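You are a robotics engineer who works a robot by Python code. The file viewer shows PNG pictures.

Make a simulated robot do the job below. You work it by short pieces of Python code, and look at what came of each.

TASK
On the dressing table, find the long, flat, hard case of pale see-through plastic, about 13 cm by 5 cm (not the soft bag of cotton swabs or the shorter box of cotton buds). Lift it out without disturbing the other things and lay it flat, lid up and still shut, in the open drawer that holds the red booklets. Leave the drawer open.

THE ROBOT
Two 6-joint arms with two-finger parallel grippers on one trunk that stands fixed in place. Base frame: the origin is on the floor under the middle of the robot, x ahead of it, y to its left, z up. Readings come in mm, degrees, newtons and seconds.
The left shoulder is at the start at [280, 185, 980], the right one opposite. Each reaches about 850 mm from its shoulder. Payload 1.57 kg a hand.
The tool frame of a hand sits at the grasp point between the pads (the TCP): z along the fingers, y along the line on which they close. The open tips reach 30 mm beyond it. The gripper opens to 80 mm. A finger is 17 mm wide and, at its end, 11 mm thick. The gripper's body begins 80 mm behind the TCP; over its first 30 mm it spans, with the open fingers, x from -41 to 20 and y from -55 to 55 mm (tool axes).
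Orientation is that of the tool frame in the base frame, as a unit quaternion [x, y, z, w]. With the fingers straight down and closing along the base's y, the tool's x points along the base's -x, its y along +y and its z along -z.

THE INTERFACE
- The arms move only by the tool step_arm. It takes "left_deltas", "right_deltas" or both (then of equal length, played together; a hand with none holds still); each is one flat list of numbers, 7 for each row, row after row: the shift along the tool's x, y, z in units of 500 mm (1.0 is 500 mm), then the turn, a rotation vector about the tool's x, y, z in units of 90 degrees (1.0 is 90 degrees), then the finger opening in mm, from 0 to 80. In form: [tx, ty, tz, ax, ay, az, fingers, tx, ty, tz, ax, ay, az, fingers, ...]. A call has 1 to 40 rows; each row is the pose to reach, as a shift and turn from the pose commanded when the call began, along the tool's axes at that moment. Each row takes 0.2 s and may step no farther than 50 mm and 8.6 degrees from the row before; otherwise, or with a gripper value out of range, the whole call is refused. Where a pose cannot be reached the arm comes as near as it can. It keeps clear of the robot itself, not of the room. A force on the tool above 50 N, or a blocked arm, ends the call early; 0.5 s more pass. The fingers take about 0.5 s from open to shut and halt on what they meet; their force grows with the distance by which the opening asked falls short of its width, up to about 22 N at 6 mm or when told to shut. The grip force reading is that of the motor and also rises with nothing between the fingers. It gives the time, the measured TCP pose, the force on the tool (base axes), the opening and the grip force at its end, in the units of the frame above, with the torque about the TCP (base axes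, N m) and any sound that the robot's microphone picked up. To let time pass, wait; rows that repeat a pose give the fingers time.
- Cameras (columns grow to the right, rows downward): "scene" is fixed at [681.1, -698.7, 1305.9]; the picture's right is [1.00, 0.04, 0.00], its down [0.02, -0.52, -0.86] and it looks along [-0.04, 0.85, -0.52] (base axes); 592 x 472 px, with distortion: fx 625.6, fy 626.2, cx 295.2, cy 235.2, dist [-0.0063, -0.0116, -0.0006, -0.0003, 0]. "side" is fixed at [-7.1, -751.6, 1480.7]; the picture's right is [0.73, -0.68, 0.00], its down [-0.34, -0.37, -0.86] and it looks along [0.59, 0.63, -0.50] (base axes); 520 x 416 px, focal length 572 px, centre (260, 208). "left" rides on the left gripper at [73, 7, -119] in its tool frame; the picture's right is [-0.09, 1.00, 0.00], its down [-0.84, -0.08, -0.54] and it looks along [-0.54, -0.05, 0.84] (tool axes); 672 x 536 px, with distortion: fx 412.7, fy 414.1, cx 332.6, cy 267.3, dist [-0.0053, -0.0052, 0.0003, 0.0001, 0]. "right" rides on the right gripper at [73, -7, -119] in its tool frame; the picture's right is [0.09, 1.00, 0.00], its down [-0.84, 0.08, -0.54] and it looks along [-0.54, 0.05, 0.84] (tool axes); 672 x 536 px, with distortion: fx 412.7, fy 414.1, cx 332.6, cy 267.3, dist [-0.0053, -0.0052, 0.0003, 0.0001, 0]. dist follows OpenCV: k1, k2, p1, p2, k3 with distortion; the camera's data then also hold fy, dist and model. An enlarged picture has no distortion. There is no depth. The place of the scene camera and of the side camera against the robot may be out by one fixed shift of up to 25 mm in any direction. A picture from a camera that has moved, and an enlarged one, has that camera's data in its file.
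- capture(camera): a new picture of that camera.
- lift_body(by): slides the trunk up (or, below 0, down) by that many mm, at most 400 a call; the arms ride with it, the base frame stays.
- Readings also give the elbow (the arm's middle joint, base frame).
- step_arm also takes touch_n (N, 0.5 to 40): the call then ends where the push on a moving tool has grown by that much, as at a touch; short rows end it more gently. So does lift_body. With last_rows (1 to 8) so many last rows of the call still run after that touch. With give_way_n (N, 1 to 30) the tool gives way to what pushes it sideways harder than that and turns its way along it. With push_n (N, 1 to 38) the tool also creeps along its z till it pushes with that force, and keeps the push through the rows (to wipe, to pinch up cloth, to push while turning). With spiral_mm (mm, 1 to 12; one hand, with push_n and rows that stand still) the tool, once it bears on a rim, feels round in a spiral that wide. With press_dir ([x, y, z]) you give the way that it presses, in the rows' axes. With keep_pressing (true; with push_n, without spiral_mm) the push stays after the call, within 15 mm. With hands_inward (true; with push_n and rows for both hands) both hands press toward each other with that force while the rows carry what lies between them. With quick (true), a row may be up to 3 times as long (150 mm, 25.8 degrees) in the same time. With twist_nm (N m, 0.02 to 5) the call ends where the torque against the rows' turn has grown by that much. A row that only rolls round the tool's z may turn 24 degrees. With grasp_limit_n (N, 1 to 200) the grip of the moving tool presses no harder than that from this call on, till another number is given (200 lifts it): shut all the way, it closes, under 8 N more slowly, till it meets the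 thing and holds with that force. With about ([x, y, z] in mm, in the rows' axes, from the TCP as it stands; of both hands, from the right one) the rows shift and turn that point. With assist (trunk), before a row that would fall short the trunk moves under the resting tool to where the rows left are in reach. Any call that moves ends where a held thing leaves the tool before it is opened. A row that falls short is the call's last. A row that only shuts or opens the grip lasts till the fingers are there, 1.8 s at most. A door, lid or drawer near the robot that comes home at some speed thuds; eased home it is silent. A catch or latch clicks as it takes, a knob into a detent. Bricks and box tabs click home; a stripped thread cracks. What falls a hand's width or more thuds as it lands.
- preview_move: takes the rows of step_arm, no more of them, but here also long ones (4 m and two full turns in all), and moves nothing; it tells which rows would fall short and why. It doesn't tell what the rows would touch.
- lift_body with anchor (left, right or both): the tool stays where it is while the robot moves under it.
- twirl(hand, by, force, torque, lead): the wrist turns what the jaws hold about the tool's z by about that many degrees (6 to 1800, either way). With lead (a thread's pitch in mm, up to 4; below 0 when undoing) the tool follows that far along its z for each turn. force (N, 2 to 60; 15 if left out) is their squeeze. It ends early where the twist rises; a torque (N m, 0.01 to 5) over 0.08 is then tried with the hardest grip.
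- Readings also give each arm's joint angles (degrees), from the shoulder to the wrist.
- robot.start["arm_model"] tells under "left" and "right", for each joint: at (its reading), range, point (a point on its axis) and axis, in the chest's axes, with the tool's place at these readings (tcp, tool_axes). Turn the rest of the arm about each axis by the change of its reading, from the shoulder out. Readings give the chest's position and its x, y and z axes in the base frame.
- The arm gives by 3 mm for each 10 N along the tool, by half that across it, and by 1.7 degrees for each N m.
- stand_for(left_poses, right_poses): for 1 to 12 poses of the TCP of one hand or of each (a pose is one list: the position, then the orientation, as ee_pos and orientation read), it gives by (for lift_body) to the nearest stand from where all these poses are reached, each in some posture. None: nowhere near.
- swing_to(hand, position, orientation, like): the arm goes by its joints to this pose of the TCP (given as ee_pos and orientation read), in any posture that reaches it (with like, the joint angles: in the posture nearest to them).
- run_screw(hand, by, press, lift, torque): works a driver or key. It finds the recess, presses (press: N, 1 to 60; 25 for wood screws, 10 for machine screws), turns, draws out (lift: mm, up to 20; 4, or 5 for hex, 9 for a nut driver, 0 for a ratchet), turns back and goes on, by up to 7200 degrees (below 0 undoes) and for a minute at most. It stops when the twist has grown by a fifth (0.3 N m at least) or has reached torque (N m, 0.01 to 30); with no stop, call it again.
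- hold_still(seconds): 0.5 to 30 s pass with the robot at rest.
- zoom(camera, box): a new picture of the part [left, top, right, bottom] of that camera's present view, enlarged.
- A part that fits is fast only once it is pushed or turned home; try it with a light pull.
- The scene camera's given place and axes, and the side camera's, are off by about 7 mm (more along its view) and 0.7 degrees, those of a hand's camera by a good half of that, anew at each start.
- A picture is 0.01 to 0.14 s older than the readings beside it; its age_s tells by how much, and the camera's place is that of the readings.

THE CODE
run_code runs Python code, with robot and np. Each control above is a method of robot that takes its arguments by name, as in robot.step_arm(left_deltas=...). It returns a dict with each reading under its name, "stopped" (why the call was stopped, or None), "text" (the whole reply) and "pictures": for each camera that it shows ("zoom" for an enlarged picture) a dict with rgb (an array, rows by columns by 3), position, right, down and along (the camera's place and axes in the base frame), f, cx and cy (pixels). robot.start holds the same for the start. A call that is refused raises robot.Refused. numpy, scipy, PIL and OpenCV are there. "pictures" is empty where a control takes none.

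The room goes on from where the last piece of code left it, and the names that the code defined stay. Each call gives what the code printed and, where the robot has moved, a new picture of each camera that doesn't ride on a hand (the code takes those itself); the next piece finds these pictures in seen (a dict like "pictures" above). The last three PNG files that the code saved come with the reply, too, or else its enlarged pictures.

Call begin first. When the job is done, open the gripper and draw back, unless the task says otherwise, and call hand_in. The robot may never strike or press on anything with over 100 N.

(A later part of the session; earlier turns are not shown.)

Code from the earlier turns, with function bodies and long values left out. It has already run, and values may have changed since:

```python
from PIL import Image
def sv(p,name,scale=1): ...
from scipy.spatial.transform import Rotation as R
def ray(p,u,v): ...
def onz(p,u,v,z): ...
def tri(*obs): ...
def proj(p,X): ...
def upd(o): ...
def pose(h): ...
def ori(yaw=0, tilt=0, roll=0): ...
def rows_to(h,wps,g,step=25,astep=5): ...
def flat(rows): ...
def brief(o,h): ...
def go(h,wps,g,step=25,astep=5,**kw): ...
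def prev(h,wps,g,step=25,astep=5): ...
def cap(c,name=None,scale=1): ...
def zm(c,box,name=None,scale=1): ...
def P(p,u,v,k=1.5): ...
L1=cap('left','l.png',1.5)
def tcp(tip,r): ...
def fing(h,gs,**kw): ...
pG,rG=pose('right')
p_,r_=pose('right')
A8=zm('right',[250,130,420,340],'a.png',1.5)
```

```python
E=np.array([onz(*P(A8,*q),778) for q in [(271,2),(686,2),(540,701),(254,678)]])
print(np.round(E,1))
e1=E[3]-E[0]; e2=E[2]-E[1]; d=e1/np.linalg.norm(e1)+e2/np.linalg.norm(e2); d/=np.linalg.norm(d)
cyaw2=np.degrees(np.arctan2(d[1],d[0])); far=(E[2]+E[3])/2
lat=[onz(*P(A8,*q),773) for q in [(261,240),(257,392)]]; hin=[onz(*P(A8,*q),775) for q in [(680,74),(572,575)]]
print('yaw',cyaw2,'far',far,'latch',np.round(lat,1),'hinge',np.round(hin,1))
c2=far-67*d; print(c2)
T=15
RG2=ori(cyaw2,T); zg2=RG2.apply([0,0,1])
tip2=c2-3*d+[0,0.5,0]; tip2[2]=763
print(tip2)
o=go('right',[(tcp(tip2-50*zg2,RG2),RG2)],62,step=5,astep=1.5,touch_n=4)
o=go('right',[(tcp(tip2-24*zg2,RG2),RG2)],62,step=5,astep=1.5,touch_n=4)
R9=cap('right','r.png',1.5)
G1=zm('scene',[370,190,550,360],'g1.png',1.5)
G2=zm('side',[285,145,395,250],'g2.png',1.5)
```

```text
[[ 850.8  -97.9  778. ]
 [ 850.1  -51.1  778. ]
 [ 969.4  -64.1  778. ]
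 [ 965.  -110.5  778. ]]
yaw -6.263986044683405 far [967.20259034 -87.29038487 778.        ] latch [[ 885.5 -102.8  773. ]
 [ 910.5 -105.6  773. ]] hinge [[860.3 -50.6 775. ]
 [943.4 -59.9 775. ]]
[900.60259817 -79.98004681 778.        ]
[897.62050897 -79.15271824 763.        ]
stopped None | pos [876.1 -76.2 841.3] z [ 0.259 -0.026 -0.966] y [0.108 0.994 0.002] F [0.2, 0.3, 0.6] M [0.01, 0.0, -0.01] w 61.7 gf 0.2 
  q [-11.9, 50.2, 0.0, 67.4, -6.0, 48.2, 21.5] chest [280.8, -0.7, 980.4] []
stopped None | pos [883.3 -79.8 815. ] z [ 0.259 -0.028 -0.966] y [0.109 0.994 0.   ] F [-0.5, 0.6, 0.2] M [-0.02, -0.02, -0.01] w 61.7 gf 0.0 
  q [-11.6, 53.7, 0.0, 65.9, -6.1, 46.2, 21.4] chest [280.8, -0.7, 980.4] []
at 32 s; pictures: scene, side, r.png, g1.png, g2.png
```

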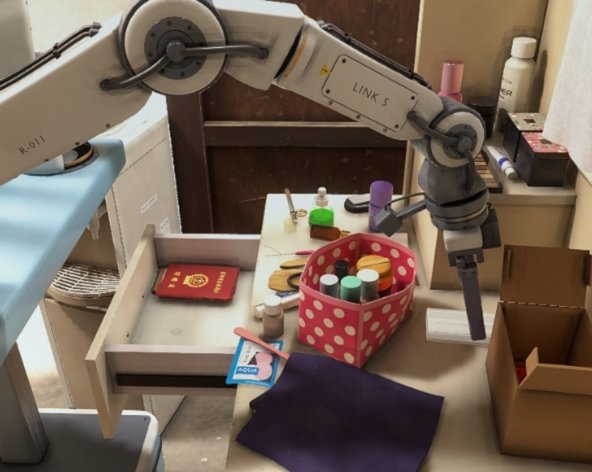

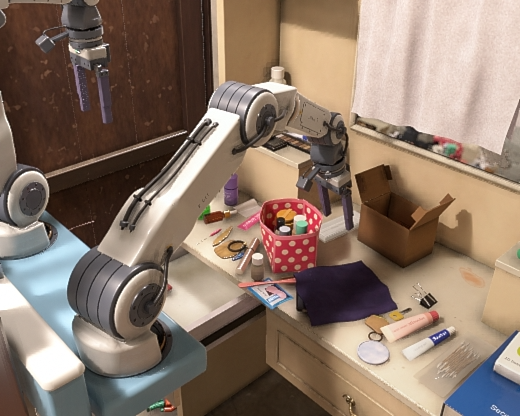

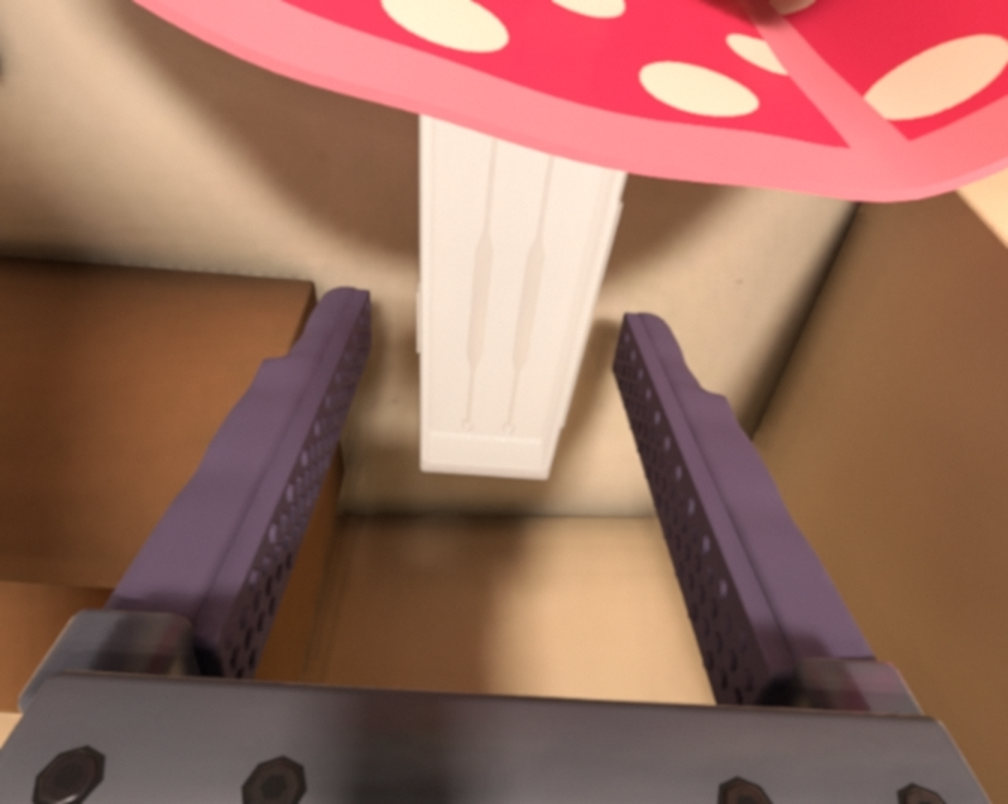

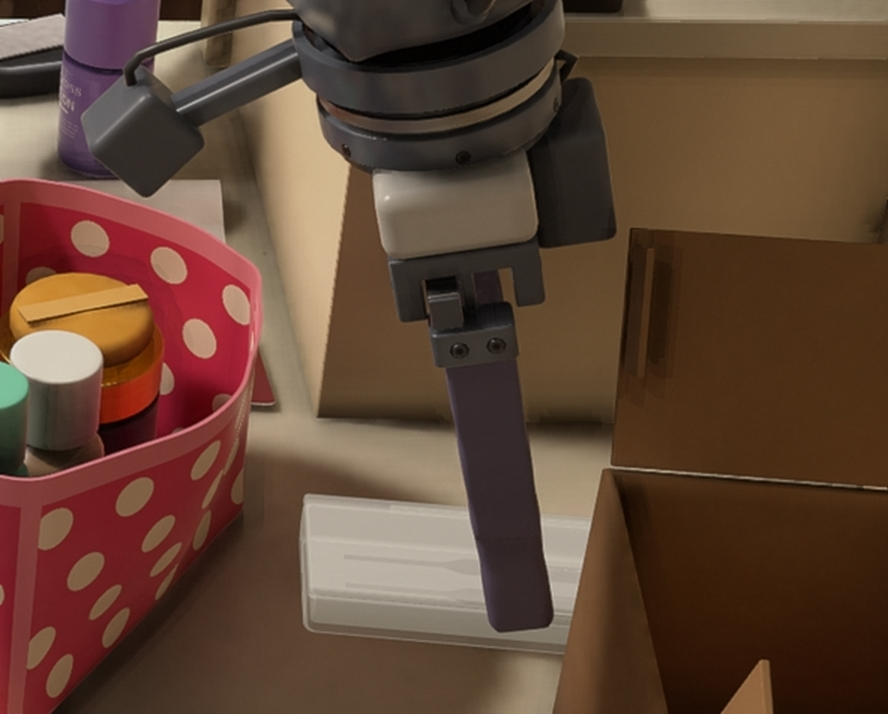

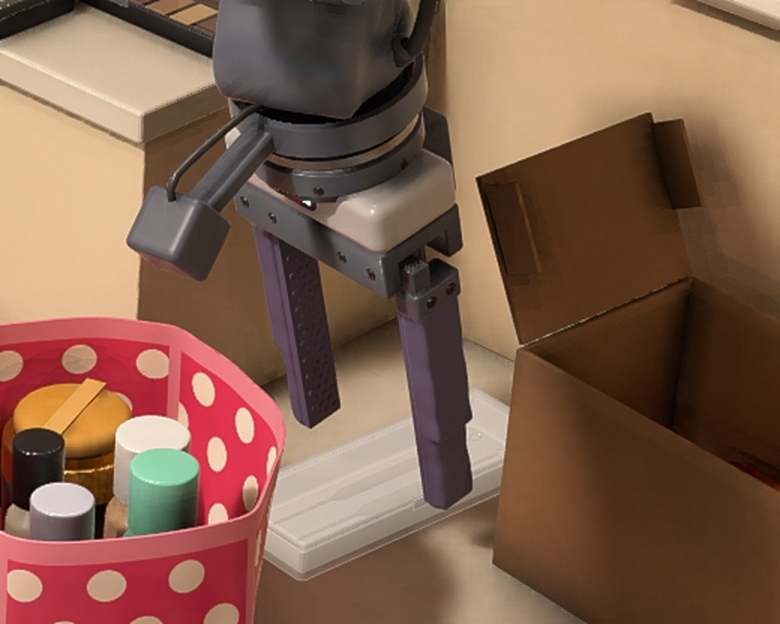

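```python
p_,r_=pose('right'); t_=p_+r_.apply([0,0,30]); print('tip',t_)
tip3=np.array([tip2[0]-1,-78.2,763])
o=go('right',[(tcp(tip3-9*zg2,RG2),RG2)],62,step=4,touch_n=3)
if o['stopped'] is None:
    o=go('right',[(tcp(tip3+[0,0,-7],RG2),RG2)],62,step=1.2,touch_n=3)
p_,r_=pose('right'); print('tip',p_+r_.apply([0,0,30]))
o=upd(robot.hold_still(seconds=0.5)); brief(o,'right')
R9=cap('right','r.png',1.5)
G1=zm('scene',[400,240,520,360],'g1.png',1.5)
G2=zm('side',[300,160,390,250],'g2.png',1.5)
```

```text
tip [891.05696693 -80.64005015 786.03236669]
stopped None | pos [885.7 -75.9 800.7] z [ 0.259 -0.028 -0.966] y [0.109 0.994 0.   ] F [-0.4, -0.7, 0.0] M [-0.01, 0.01, 0.02] w 61.7 gf 0.1 
  q [-11.8, 55.7, 0.0, 65.0, -6.3, 45.3, 21.8] chest [280.8, -0.7, 980.4] []
stopped stopped in row 12 (right hand): the force on the tool changed by as much as was asked; the commanded pose now lies on the row's line, as far along as the tool got | pos [888.8 -76.3 791.5] z [ 0.259 -0.028 -0.966] y [0.109 0.994 0.   ] F [-0.2, 0.4, 0.6] M [0.03, 0.0, -0.04] w 61.6 gf 0.1 
  q [-11.7, 56.9, 0.0, 64.4, -6.4, 44.6, 21.8] chest [280.7, -0.7, 980.3] []
tip [896.55696693 -77.14005015 762.53236669]
stopped None | pos [888.8 -77.8 791.3] z [ 0.257 -0.028 -0.966] y [0.109 0.994 0.   ] F [-1.2, 0.9, 0.5] M [0.02, 0.0, -0.01] w 61.6 gf 0.1 
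  q [-11.6, 56.9, 0.0, 64.5, -6.3, 44.5, 21.7] chest [280.8, -0.7, 980.4] []
at 37 s; pictures: scene, side, r.png, g1.png, g2.png
```

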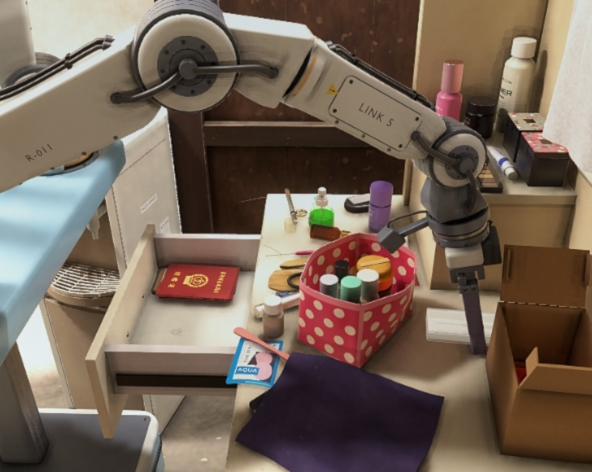

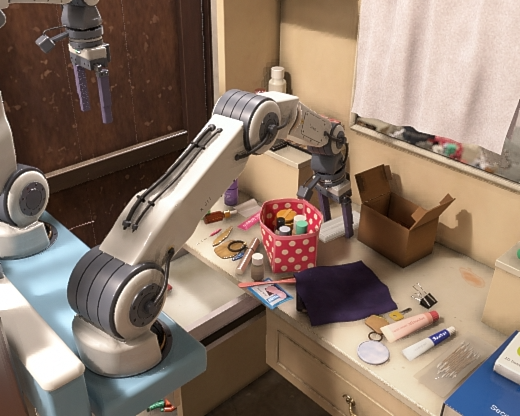

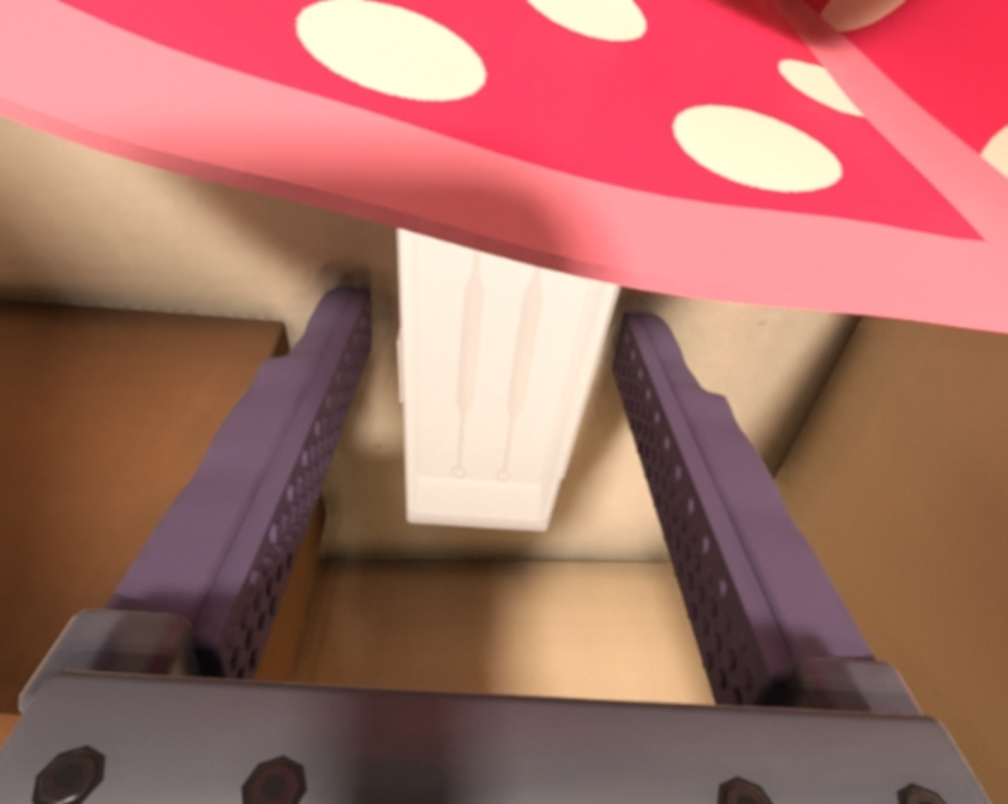

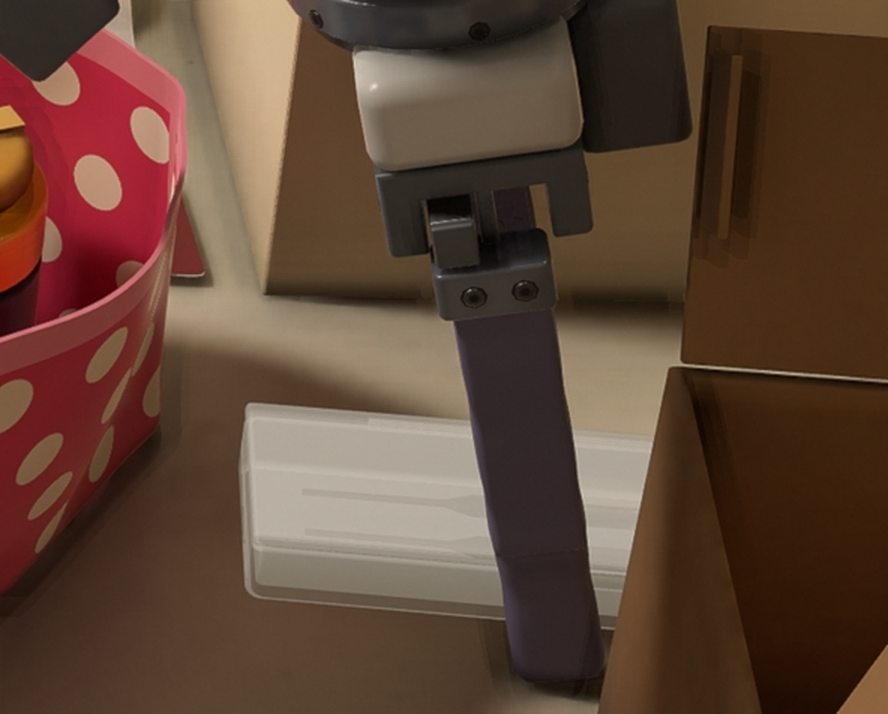

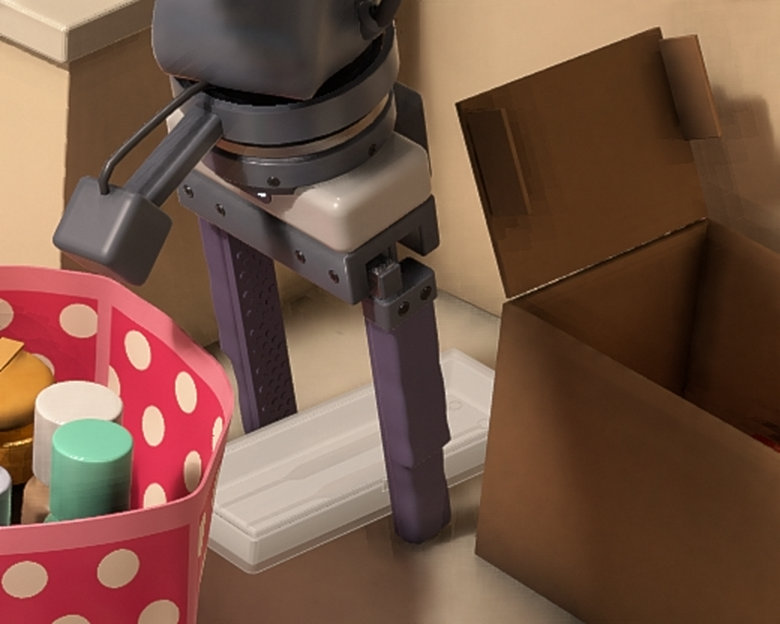

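```python
p_,r_=pose('right')
o=go('right',[(p_+[0,0.8,0.8],r_)],54,step=0.5)
o=fing('right',[0,0,0],grasp_limit_n=20)
o=upd(robot.hold_still(seconds=1)); brief(o,'right')
ims=[];ims2=[]
def snap():
    ims.append(zm('scene',[415,280,505,365])['rgb']); ims2.append(zm('right',[220,140,440,380])['rgb'])
snap()
pG,rG=pose('right')
for k in range(2):
    p_,r_=pose('right')
    o=go('right',[(p_+[0,0,3],r_)],0,step=1.5)
    if o['stopped']: break
    o=upd(robot.hold_still(seconds=1)); brief(o,'right'); snap()
Image.fromarray(np.hstack(ims)).save('g1.png');Image.fromarray(np.hstack(ims2)).save('g2.png')
```

```text
stopped None | pos [889.2 -77.3 791.9] z [ 0.253 -0.026 -0.967] y [0.109 0.994 0.002] F [-0.2, 0.7, -0.8] M [0.04, 0.01, 0.02] w 54.2 gf 0.0 
  q [-11.7, 56.9, 0.0, 64.2, -6.3, 44.9, 21.8] chest [280.8, -0.7, 980.4] []
stopped None | pos [889.4 -76.9 792. ] z [ 0.255 -0.026 -0.967] y [0.109 0.994 0.002] F [0.4, 0.6, -0.1] M [0.01, 0.02, 0.01] w 46.0 gf 22.0 
  q [-11.7, 56.9, 0.0, 64.2, -6.3, 44.9, 21.9] chest [280.8, -0.7, 980.4] []
stopped None | pos [889.4 -76.9 792. ] z [ 0.255 -0.026 -0.967] y [0.109 0.994 0.002] F [-0.4, 0.1, 0.5] M [-0.01, 0.02, 0.0] w 46.0 gf 21.8 
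  q [-11.7, 56.9, 0.0, 64.2, -6.3, 44.9, 21.9] chest [280.8, -0.7, 980.4] []
stopped None | pos [889.  -76.7 795.4] z [ 0.253 -0.026 -0.967] y [0.109 0.994 0.002] F [0.1, -1.5, -0.3] M [0.01, -0.02, -0.03] w 46.0 gf 21.9 
  q [-11.7, 56.7, 0.0, 64.1, -6.2, 45.2, 21.8] chest [280.8, -0.7, 980.4] []
stopped None | pos [889.  -76.7 795.8] z [ 0.255 -0.026 -0.967] y [0.109 0.994 0.002] F [-0.7, -0.3, -1.3] M [0.0, -0.03, 0.0] w 46.0 gf 21.9 
  q [-11.7, 56.6, 0.0, 64.1, -6.2, 45.3, 21.8] chest [280.8, -0.7, 980.4] []
stopped None | pos [887.9 -76.7 797.8] z [ 0.253 -0.026 -0.967] y [0.109 0.994 0.002] F [0.1, -0.6, -0.9] M [0.0, 0.01, 0.02] w 46.0 gf 22.0 
  q [-11.7, 56.4, 0.0, 64.0, -6.2, 45.6, 21.7] chest [280.8, -0.7, 980.4] []
stopped None | pos [888.  -76.7 798.1] z [ 0.255 -0.026 -0.967] y [0.109 0.994 0.002] F [-0.3, -0.4, -0.3] M [-0.02, 0.01, 0.03] w 46.0 gf 22.1 
  q [-11.7, 56.4, 0.0, 64.0, -6.2, 45.6, 21.7] chest [280.8, -0.7, 980.4] []
at 44 s; pictures: scene, side, g1.png
```

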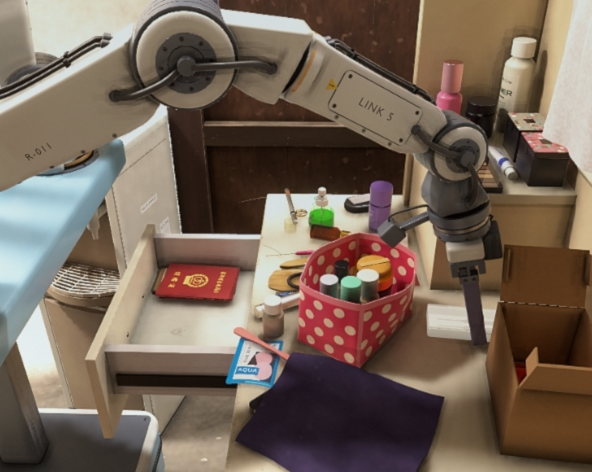

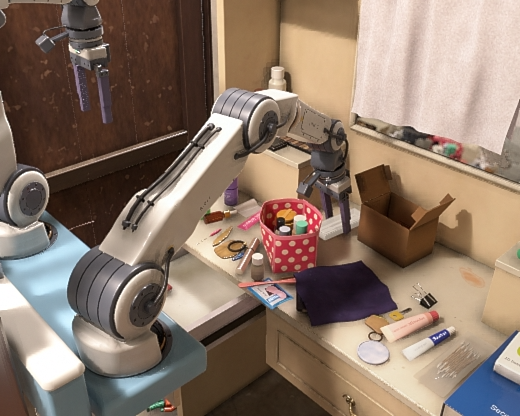

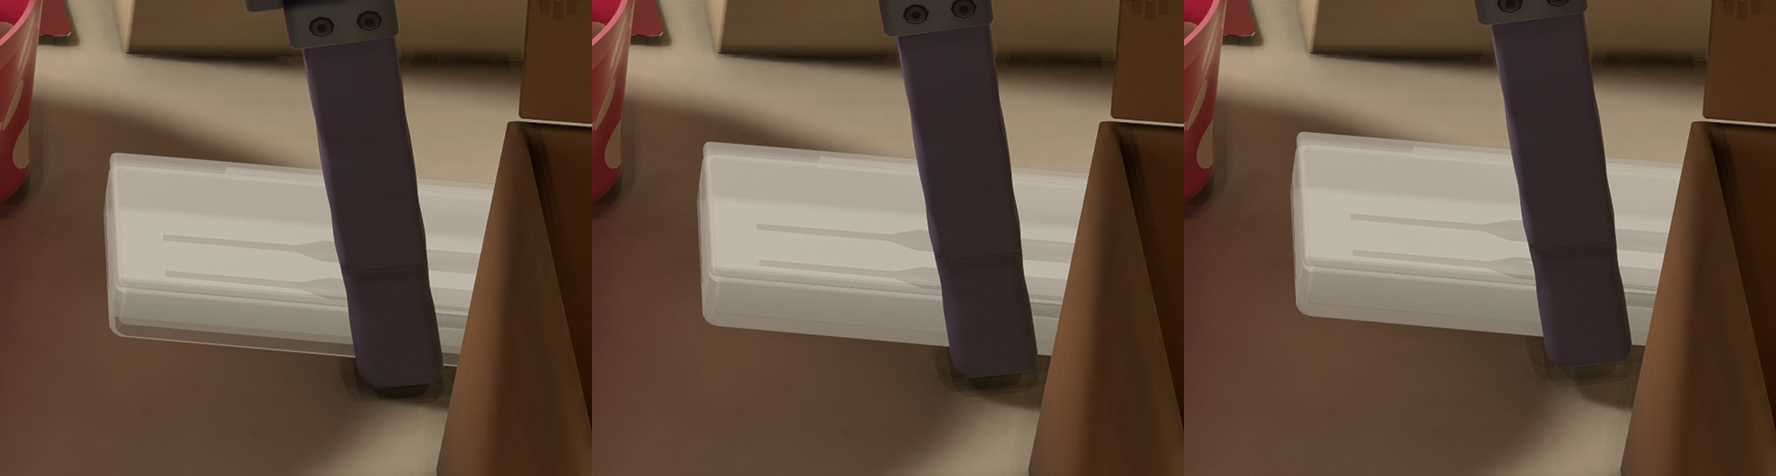

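```python
B0=zm('right',[220,140,440,380])
p_,r_=pose('right')
o=go('right',[(p_+[0,15,4],r_),(p_+[0,17,24],r_)],0,step=3)
o=upd(robot.hold_still(seconds=2)); brief(o,'right')
B1=zm('right',[220,140,440,380])
Image.fromarray(np.hstack([ims2[0],B1['rgb']])).save('h.png')
G1=zm('scene',[400,230,520,350],'g1.png',1.5)
```

```text
stopped None | pos [887.7 -60.5 822.2] z [ 0.255 -0.026 -0.967] y [0.109 0.994 0.002] F [0.3, -0.4, -1.0] M [0.02, -0.01, -0.02] w 46.0 gf 22.0 
  q [-13.4, 55.0, 0.0, 62.0, -6.4, 49.2, 23.2] chest [280.8, -0.7, 980.4] []
stopped None | pos [887.7 -60.5 822.2] z [ 0.255 -0.026 -0.967] y [0.109 0.994 0.002] F [-0.4, 0.4, -0.7] M [-0.01, 0.02, -0.02] w 46.0 gf 22.0 
  q [-13.4, 55.0, 0.0, 62.0, -6.4, 49.2, 23.2] chest [280.8, -0.7, 980.4] []
at 49 s; pictures: scene, side, h.png, g1.png
```

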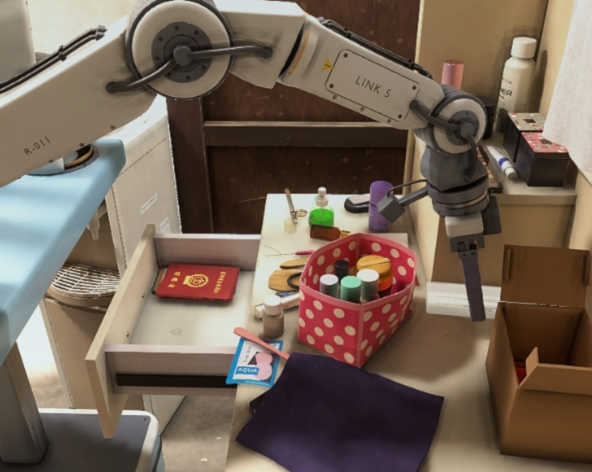

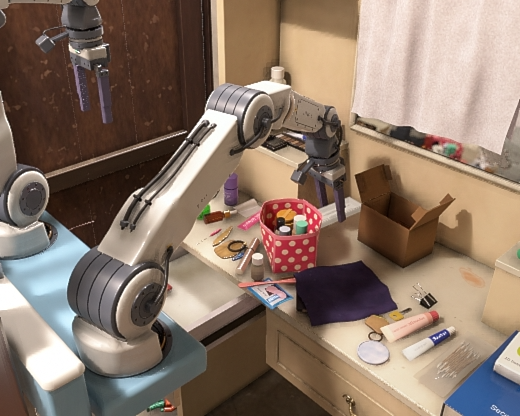

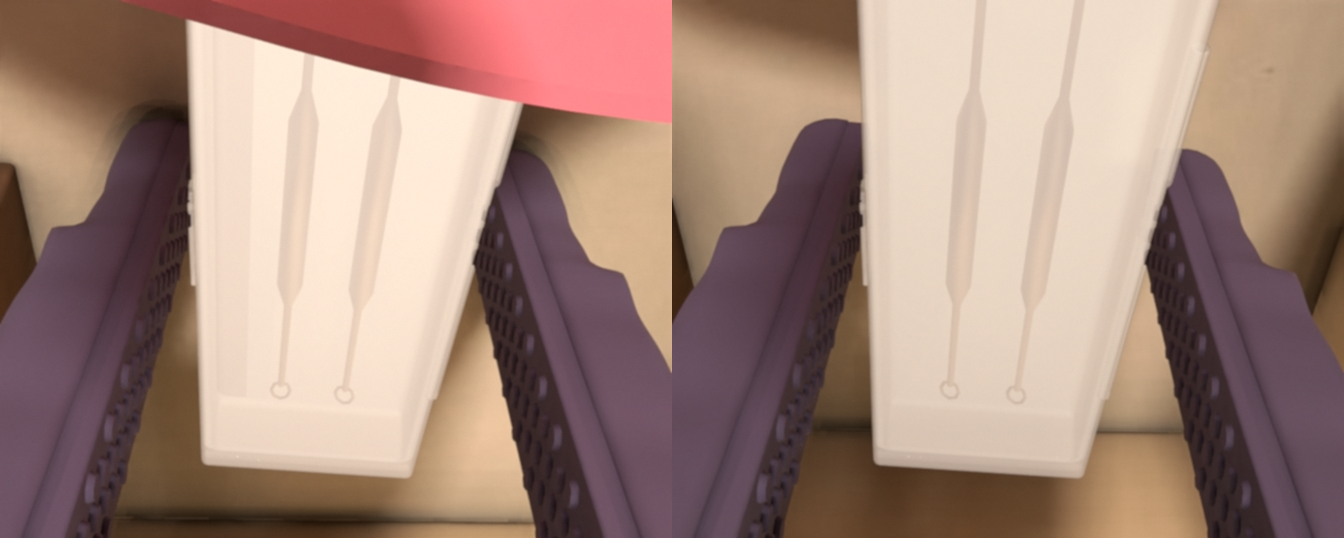

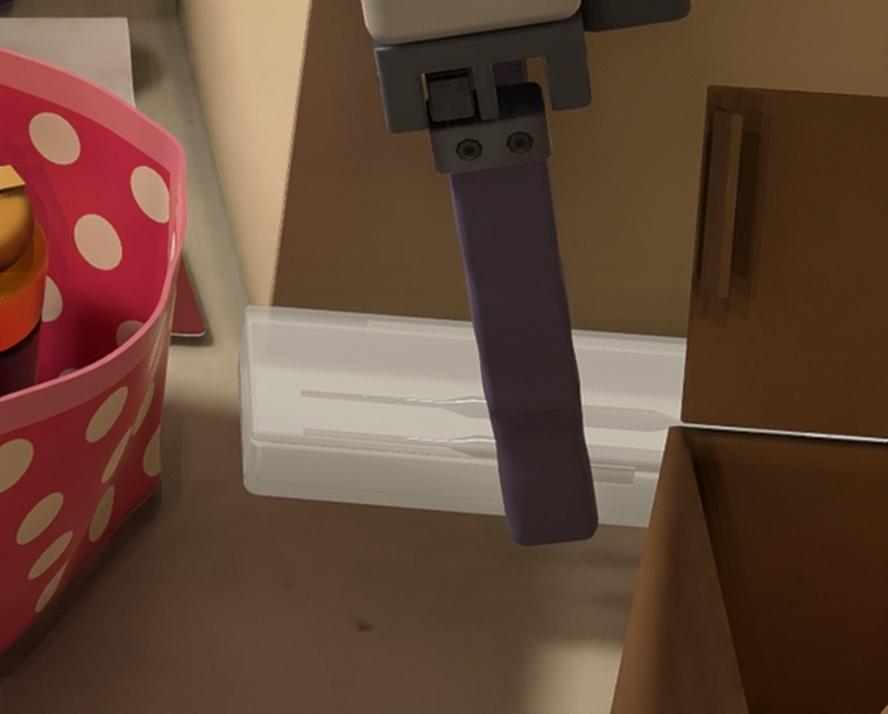

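```python
p_,r_=pose('right')
o=go('right',[(p_+[2,3,20],r_),(p_+[2,3,115],r_)],0,step=5,touch_n=4)
B2=zm('right',[220,140,440,380])
Image.fromarray(np.hstack([B1['rgb'],B2['rgb']])).save('h.png')
R10=cap('right','r.png',1.5)
```

```text
stopped None | pos [890.9 -55.8 937.9] z [ 0.255 -0.026 -0.967] y [0.109 0.994 0.002] F [0.2, 1.2, -0.7] M [-0.02, 0.01, 0.02] w 46.0 gf 21.9 
  q [-13.7, 50.4, 0.0, 47.7, -5.3, 67.8, 21.3] chest [280.8, -0.7, 980.4] []
at 54 s; pictures: scene, side, h.png, r.png
```

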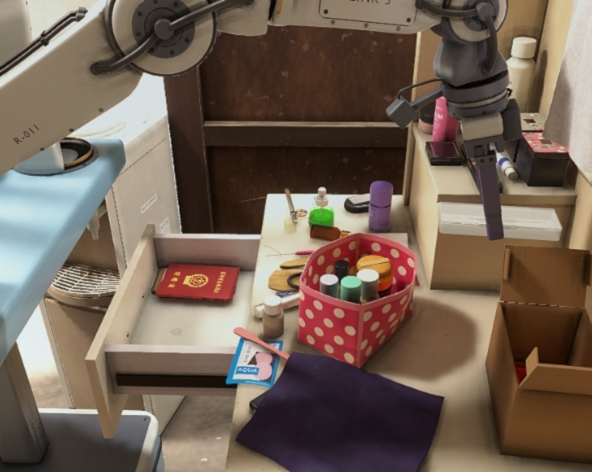

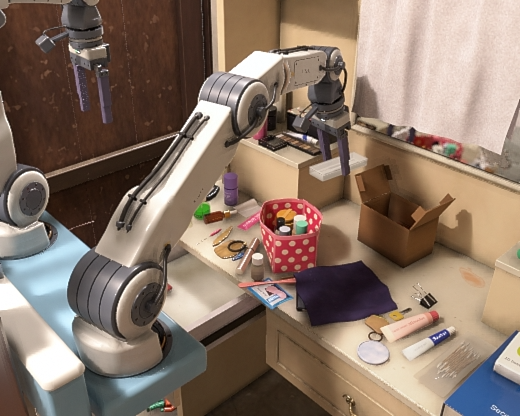

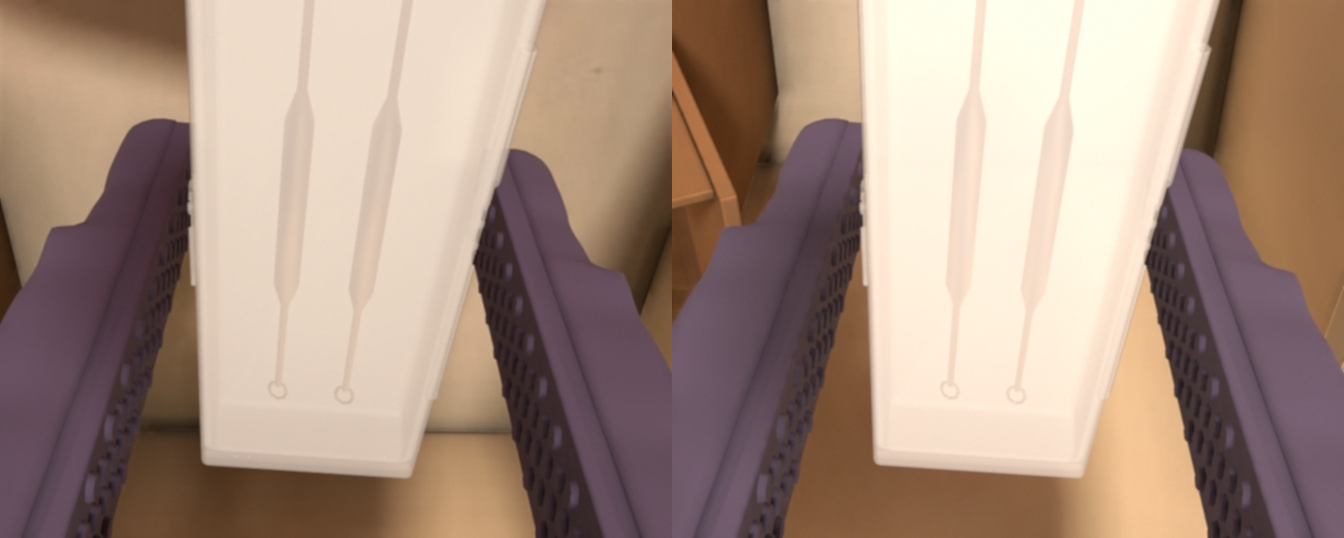

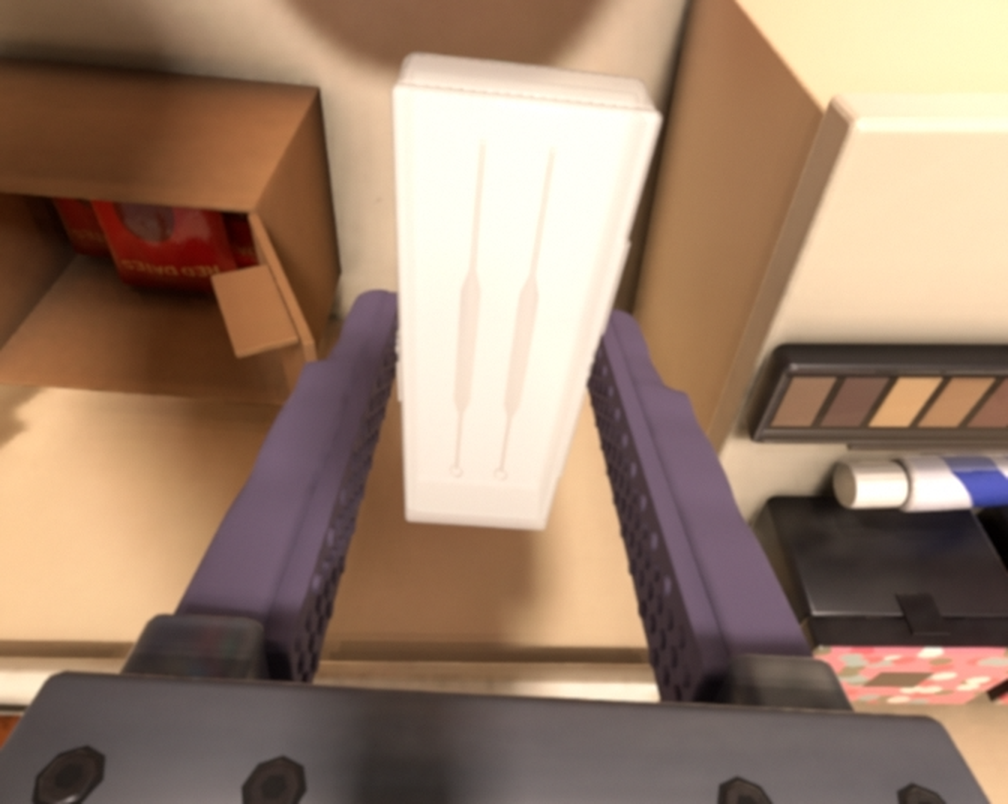

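```python
def level(yaw):  # same lean as at the grasp, turned about the vertical
    y0=rG.apply([0,1,0]); yaw0=np.degrees(np.arctan2(-y0[0],y0[1]))
    return R.from_euler('z',yaw-yaw0,degrees=True)*rG
p_,r_=pose('right')
for yw in (-90,-60,-30,0):
    RP=level(yw); print(yw)
    prev('right',[(p_+[-260,0,0],r_),(tcp([540,0,900],RP),RP),(tcp([510,26,800],RP),RP),(tcp([510,26,655],RP),RP)],0,step=40,astep=8)
o=go('right',[(p_+[-20,0,0],r_),(p_+[-260,10,0],r_)],0,step=10)
R11=cap('right','r.png',1.5)
```

```text
-90
every row is in reach
-60
every row is in reach
-30
every row is in reach
0
right hand would fall short: row 17 (row 17: joint 6 at its end (1 is at the shoulder); short by 26.0 mm and 1.0 degrees; another posture of the arm reaches the last pose; with assist the robot looks for a place from which the rows are in reach)
stopped None | pos [631.7 -46.7 936.3] z [ 0.249 -0.025 -0.968] y [0.108 0.994 0.002] F [1.0, 0.4, 0.0] M [0.03, -0.04, 0.0] w 46.0 gf 21.7 
  q [-26.1, 6.9, 0.0, 120.1, -11.6, 41.1, 40.3] chest [280.8, -0.7, 980.4] []
at 60 s; pictures: scene, side, r.png
```

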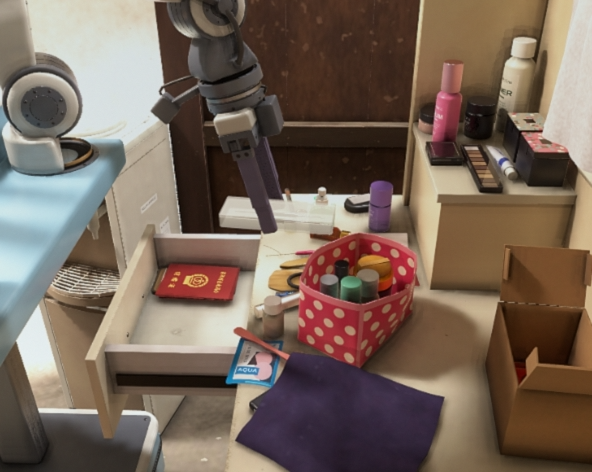

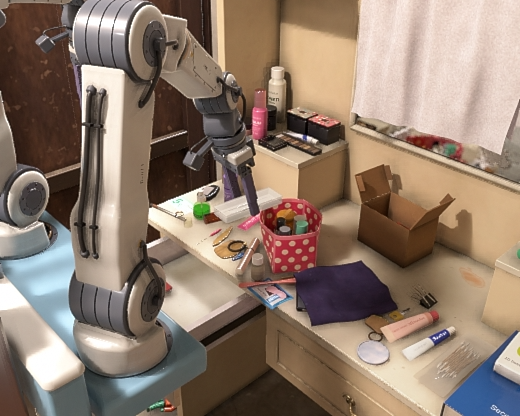

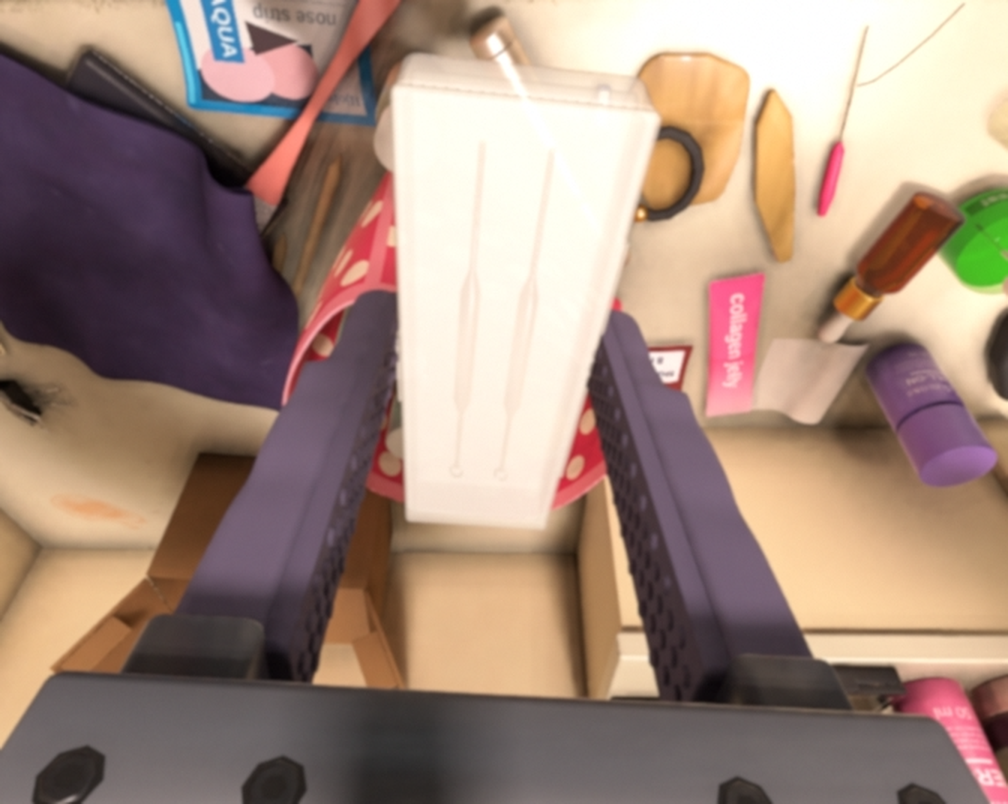

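```python
RP=level(-90)
wp=[(tcp([530,15,890],RP),RP),(tcp([508,24,830],RP),RP)]
rows=rows_to('right',wp,0,step=8,astep=3); print(len(rows))
o=go('right',wp,0,step=8,astep=3)
R12=cap('right','r.png',1.5)
G1=zm('scene',[70,170,310,400],'g1.png',1.5)
```

```text
37
stopped None | pos [507.9  31.3 859.4] z [ 0.001 -0.257 -0.966] y [ 1.    -0.003  0.002] F [-0.4, -0.4, -0.2] M [-0.01, 0.0, 0.03] w 46.0 gf 22.4 
  q [-50.5, 19.3, 0.0, 120.9, -12.1, 51.9, 149.2] chest [280.8, -0.7, 980.4] []
at 68 s; pictures: scene, side, r.png, g1.png
```

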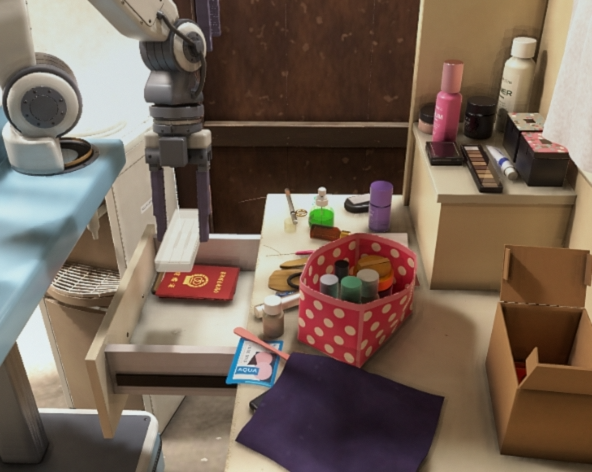

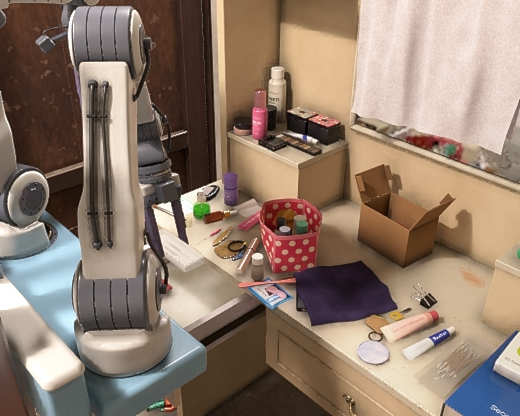

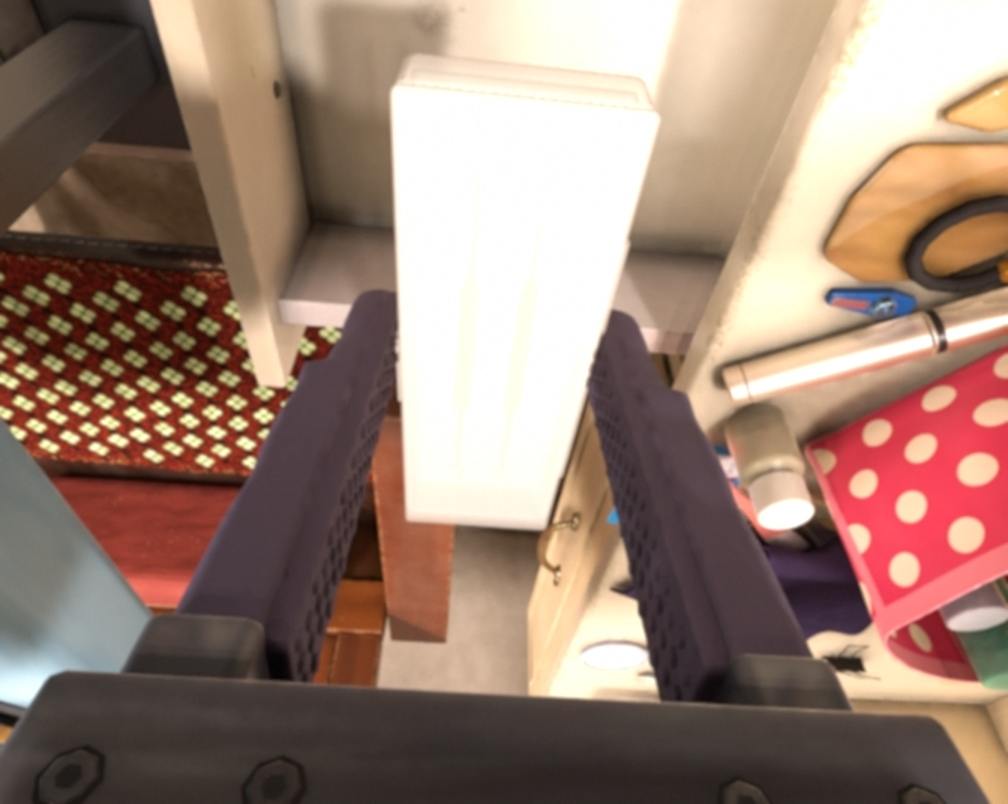

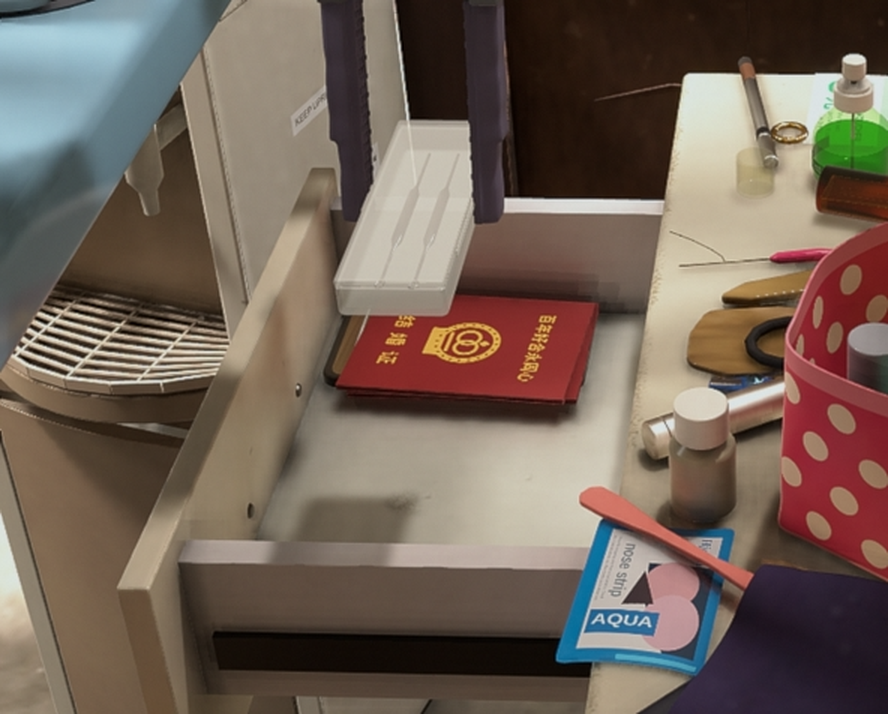

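```python
print('floor corner',tri(P(R12,313,224),P(L1,262,187)))
print('side top inner',tri(P(R12,280,299),P(L1,222,180)))
print('floor spot',tri(P(R12,430,17),P(L1,402,260)))
print('screw',tri(P(R12,277,89),P(L1,350,175)))
for zz in (650,660): print(zz,[onz(*P(R12,*q),zz).round() for q in [(313,224),(390,228),(640,250),(720,256)]])
for zz in (725,735): print(zz,[onz(*P(R12,*q),zz).round() for q in [(280,299),(350,304),(650,330),(690,333)]])
p_,r_=pose('right'); ztop=778+(p_[2]-792)
print('case',[onz(*P(R12,*q),ztop).round() for q in [(392,88),(660,112),(545,529),(406,521)]])
Lx=cap('left','l.png',1.5)
```

```text
floor corner (array([413.5, -51.8, 672.3]), [0.3, 0.3])
side top inner (array([412.5, -53.8, 733.1]), [1.2, 1.2])
floor spot (array([475.7,  50.8, 680. ]), [1.7, 1.7])
screw (array([412.8,  21.9, 690. ]), [1.0, 1.0])
650 [array([406., -66., 650.]), array([450., -64., 650.]), array([593., -65., 650.]), array([640., -64., 650.])]
660 [array([409., -60., 660.]), array([451., -58., 660.]), array([590., -58., 660.]), array([635., -58., 660.])]
725 [array([408., -60., 725.]), array([441., -59., 725.]), array([587., -61., 725.]), array([607., -61., 725.])]
735 [array([412., -51., 735.]), array([444., -51., 735.]), array([583., -52., 735.]), array([602., -52., 735.])]
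case [array([484.,  89., 845.]), array([530.,  89., 845.]), array([530., -51., 845.]), array([483., -51., 845.])]
at 68 s; pictures: l.png
```

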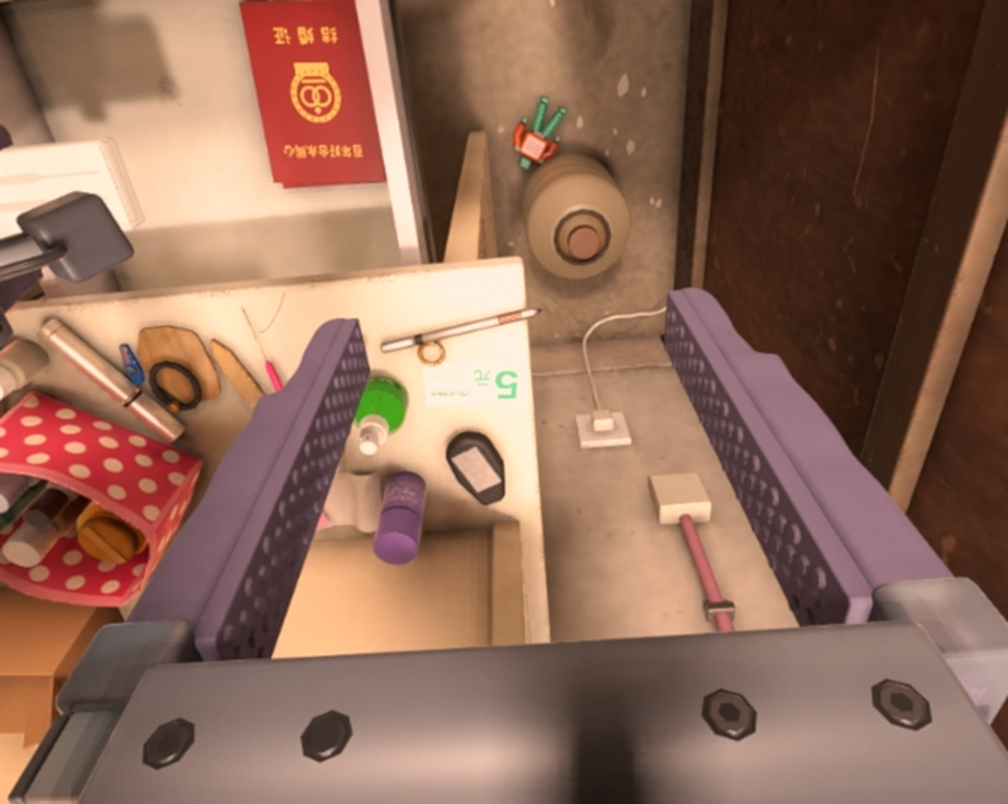

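```python
o=go('right',[(tcp([506,33,815],RP),RP),(tcp([506,33,755],RP),RP)],0,step=6,touch_n=3)
R13=cap('right','r0.png',1.5)
p_,r_=pose('right'); ztop=778+(p_[2]-792)
print('case',[onz(*P(R13,*q),ztop).round() for q in [(392,88),(660,112),(545,529),(406,521)]])
G1=zm('scene',[70,190,310,400],'g1.png',1.5)
Lx=cap('left','l.png',1.5)
```

```text
stopped None | pos [506.6  40.5 785.2] z [ 0.001 -0.257 -0.966] y [ 1.    -0.003  0.002] F [0.4, -0.3, -0.5] M [-0.01, -0.04, -0.01] w 46.0 gf 22.0 
  q [-51.5, 30.6, 0.0, 122.2, -14.6, 39.9, 154.0] chest [280.8, -0.7, 980.4] []
case [array([482.,  99., 771.]), array([528.,  99., 771.]), array([528., -40., 771.]), array([481., -40., 771.])]
at 72 s; pictures: scene, side, r0.png, g1.png, l.png
```

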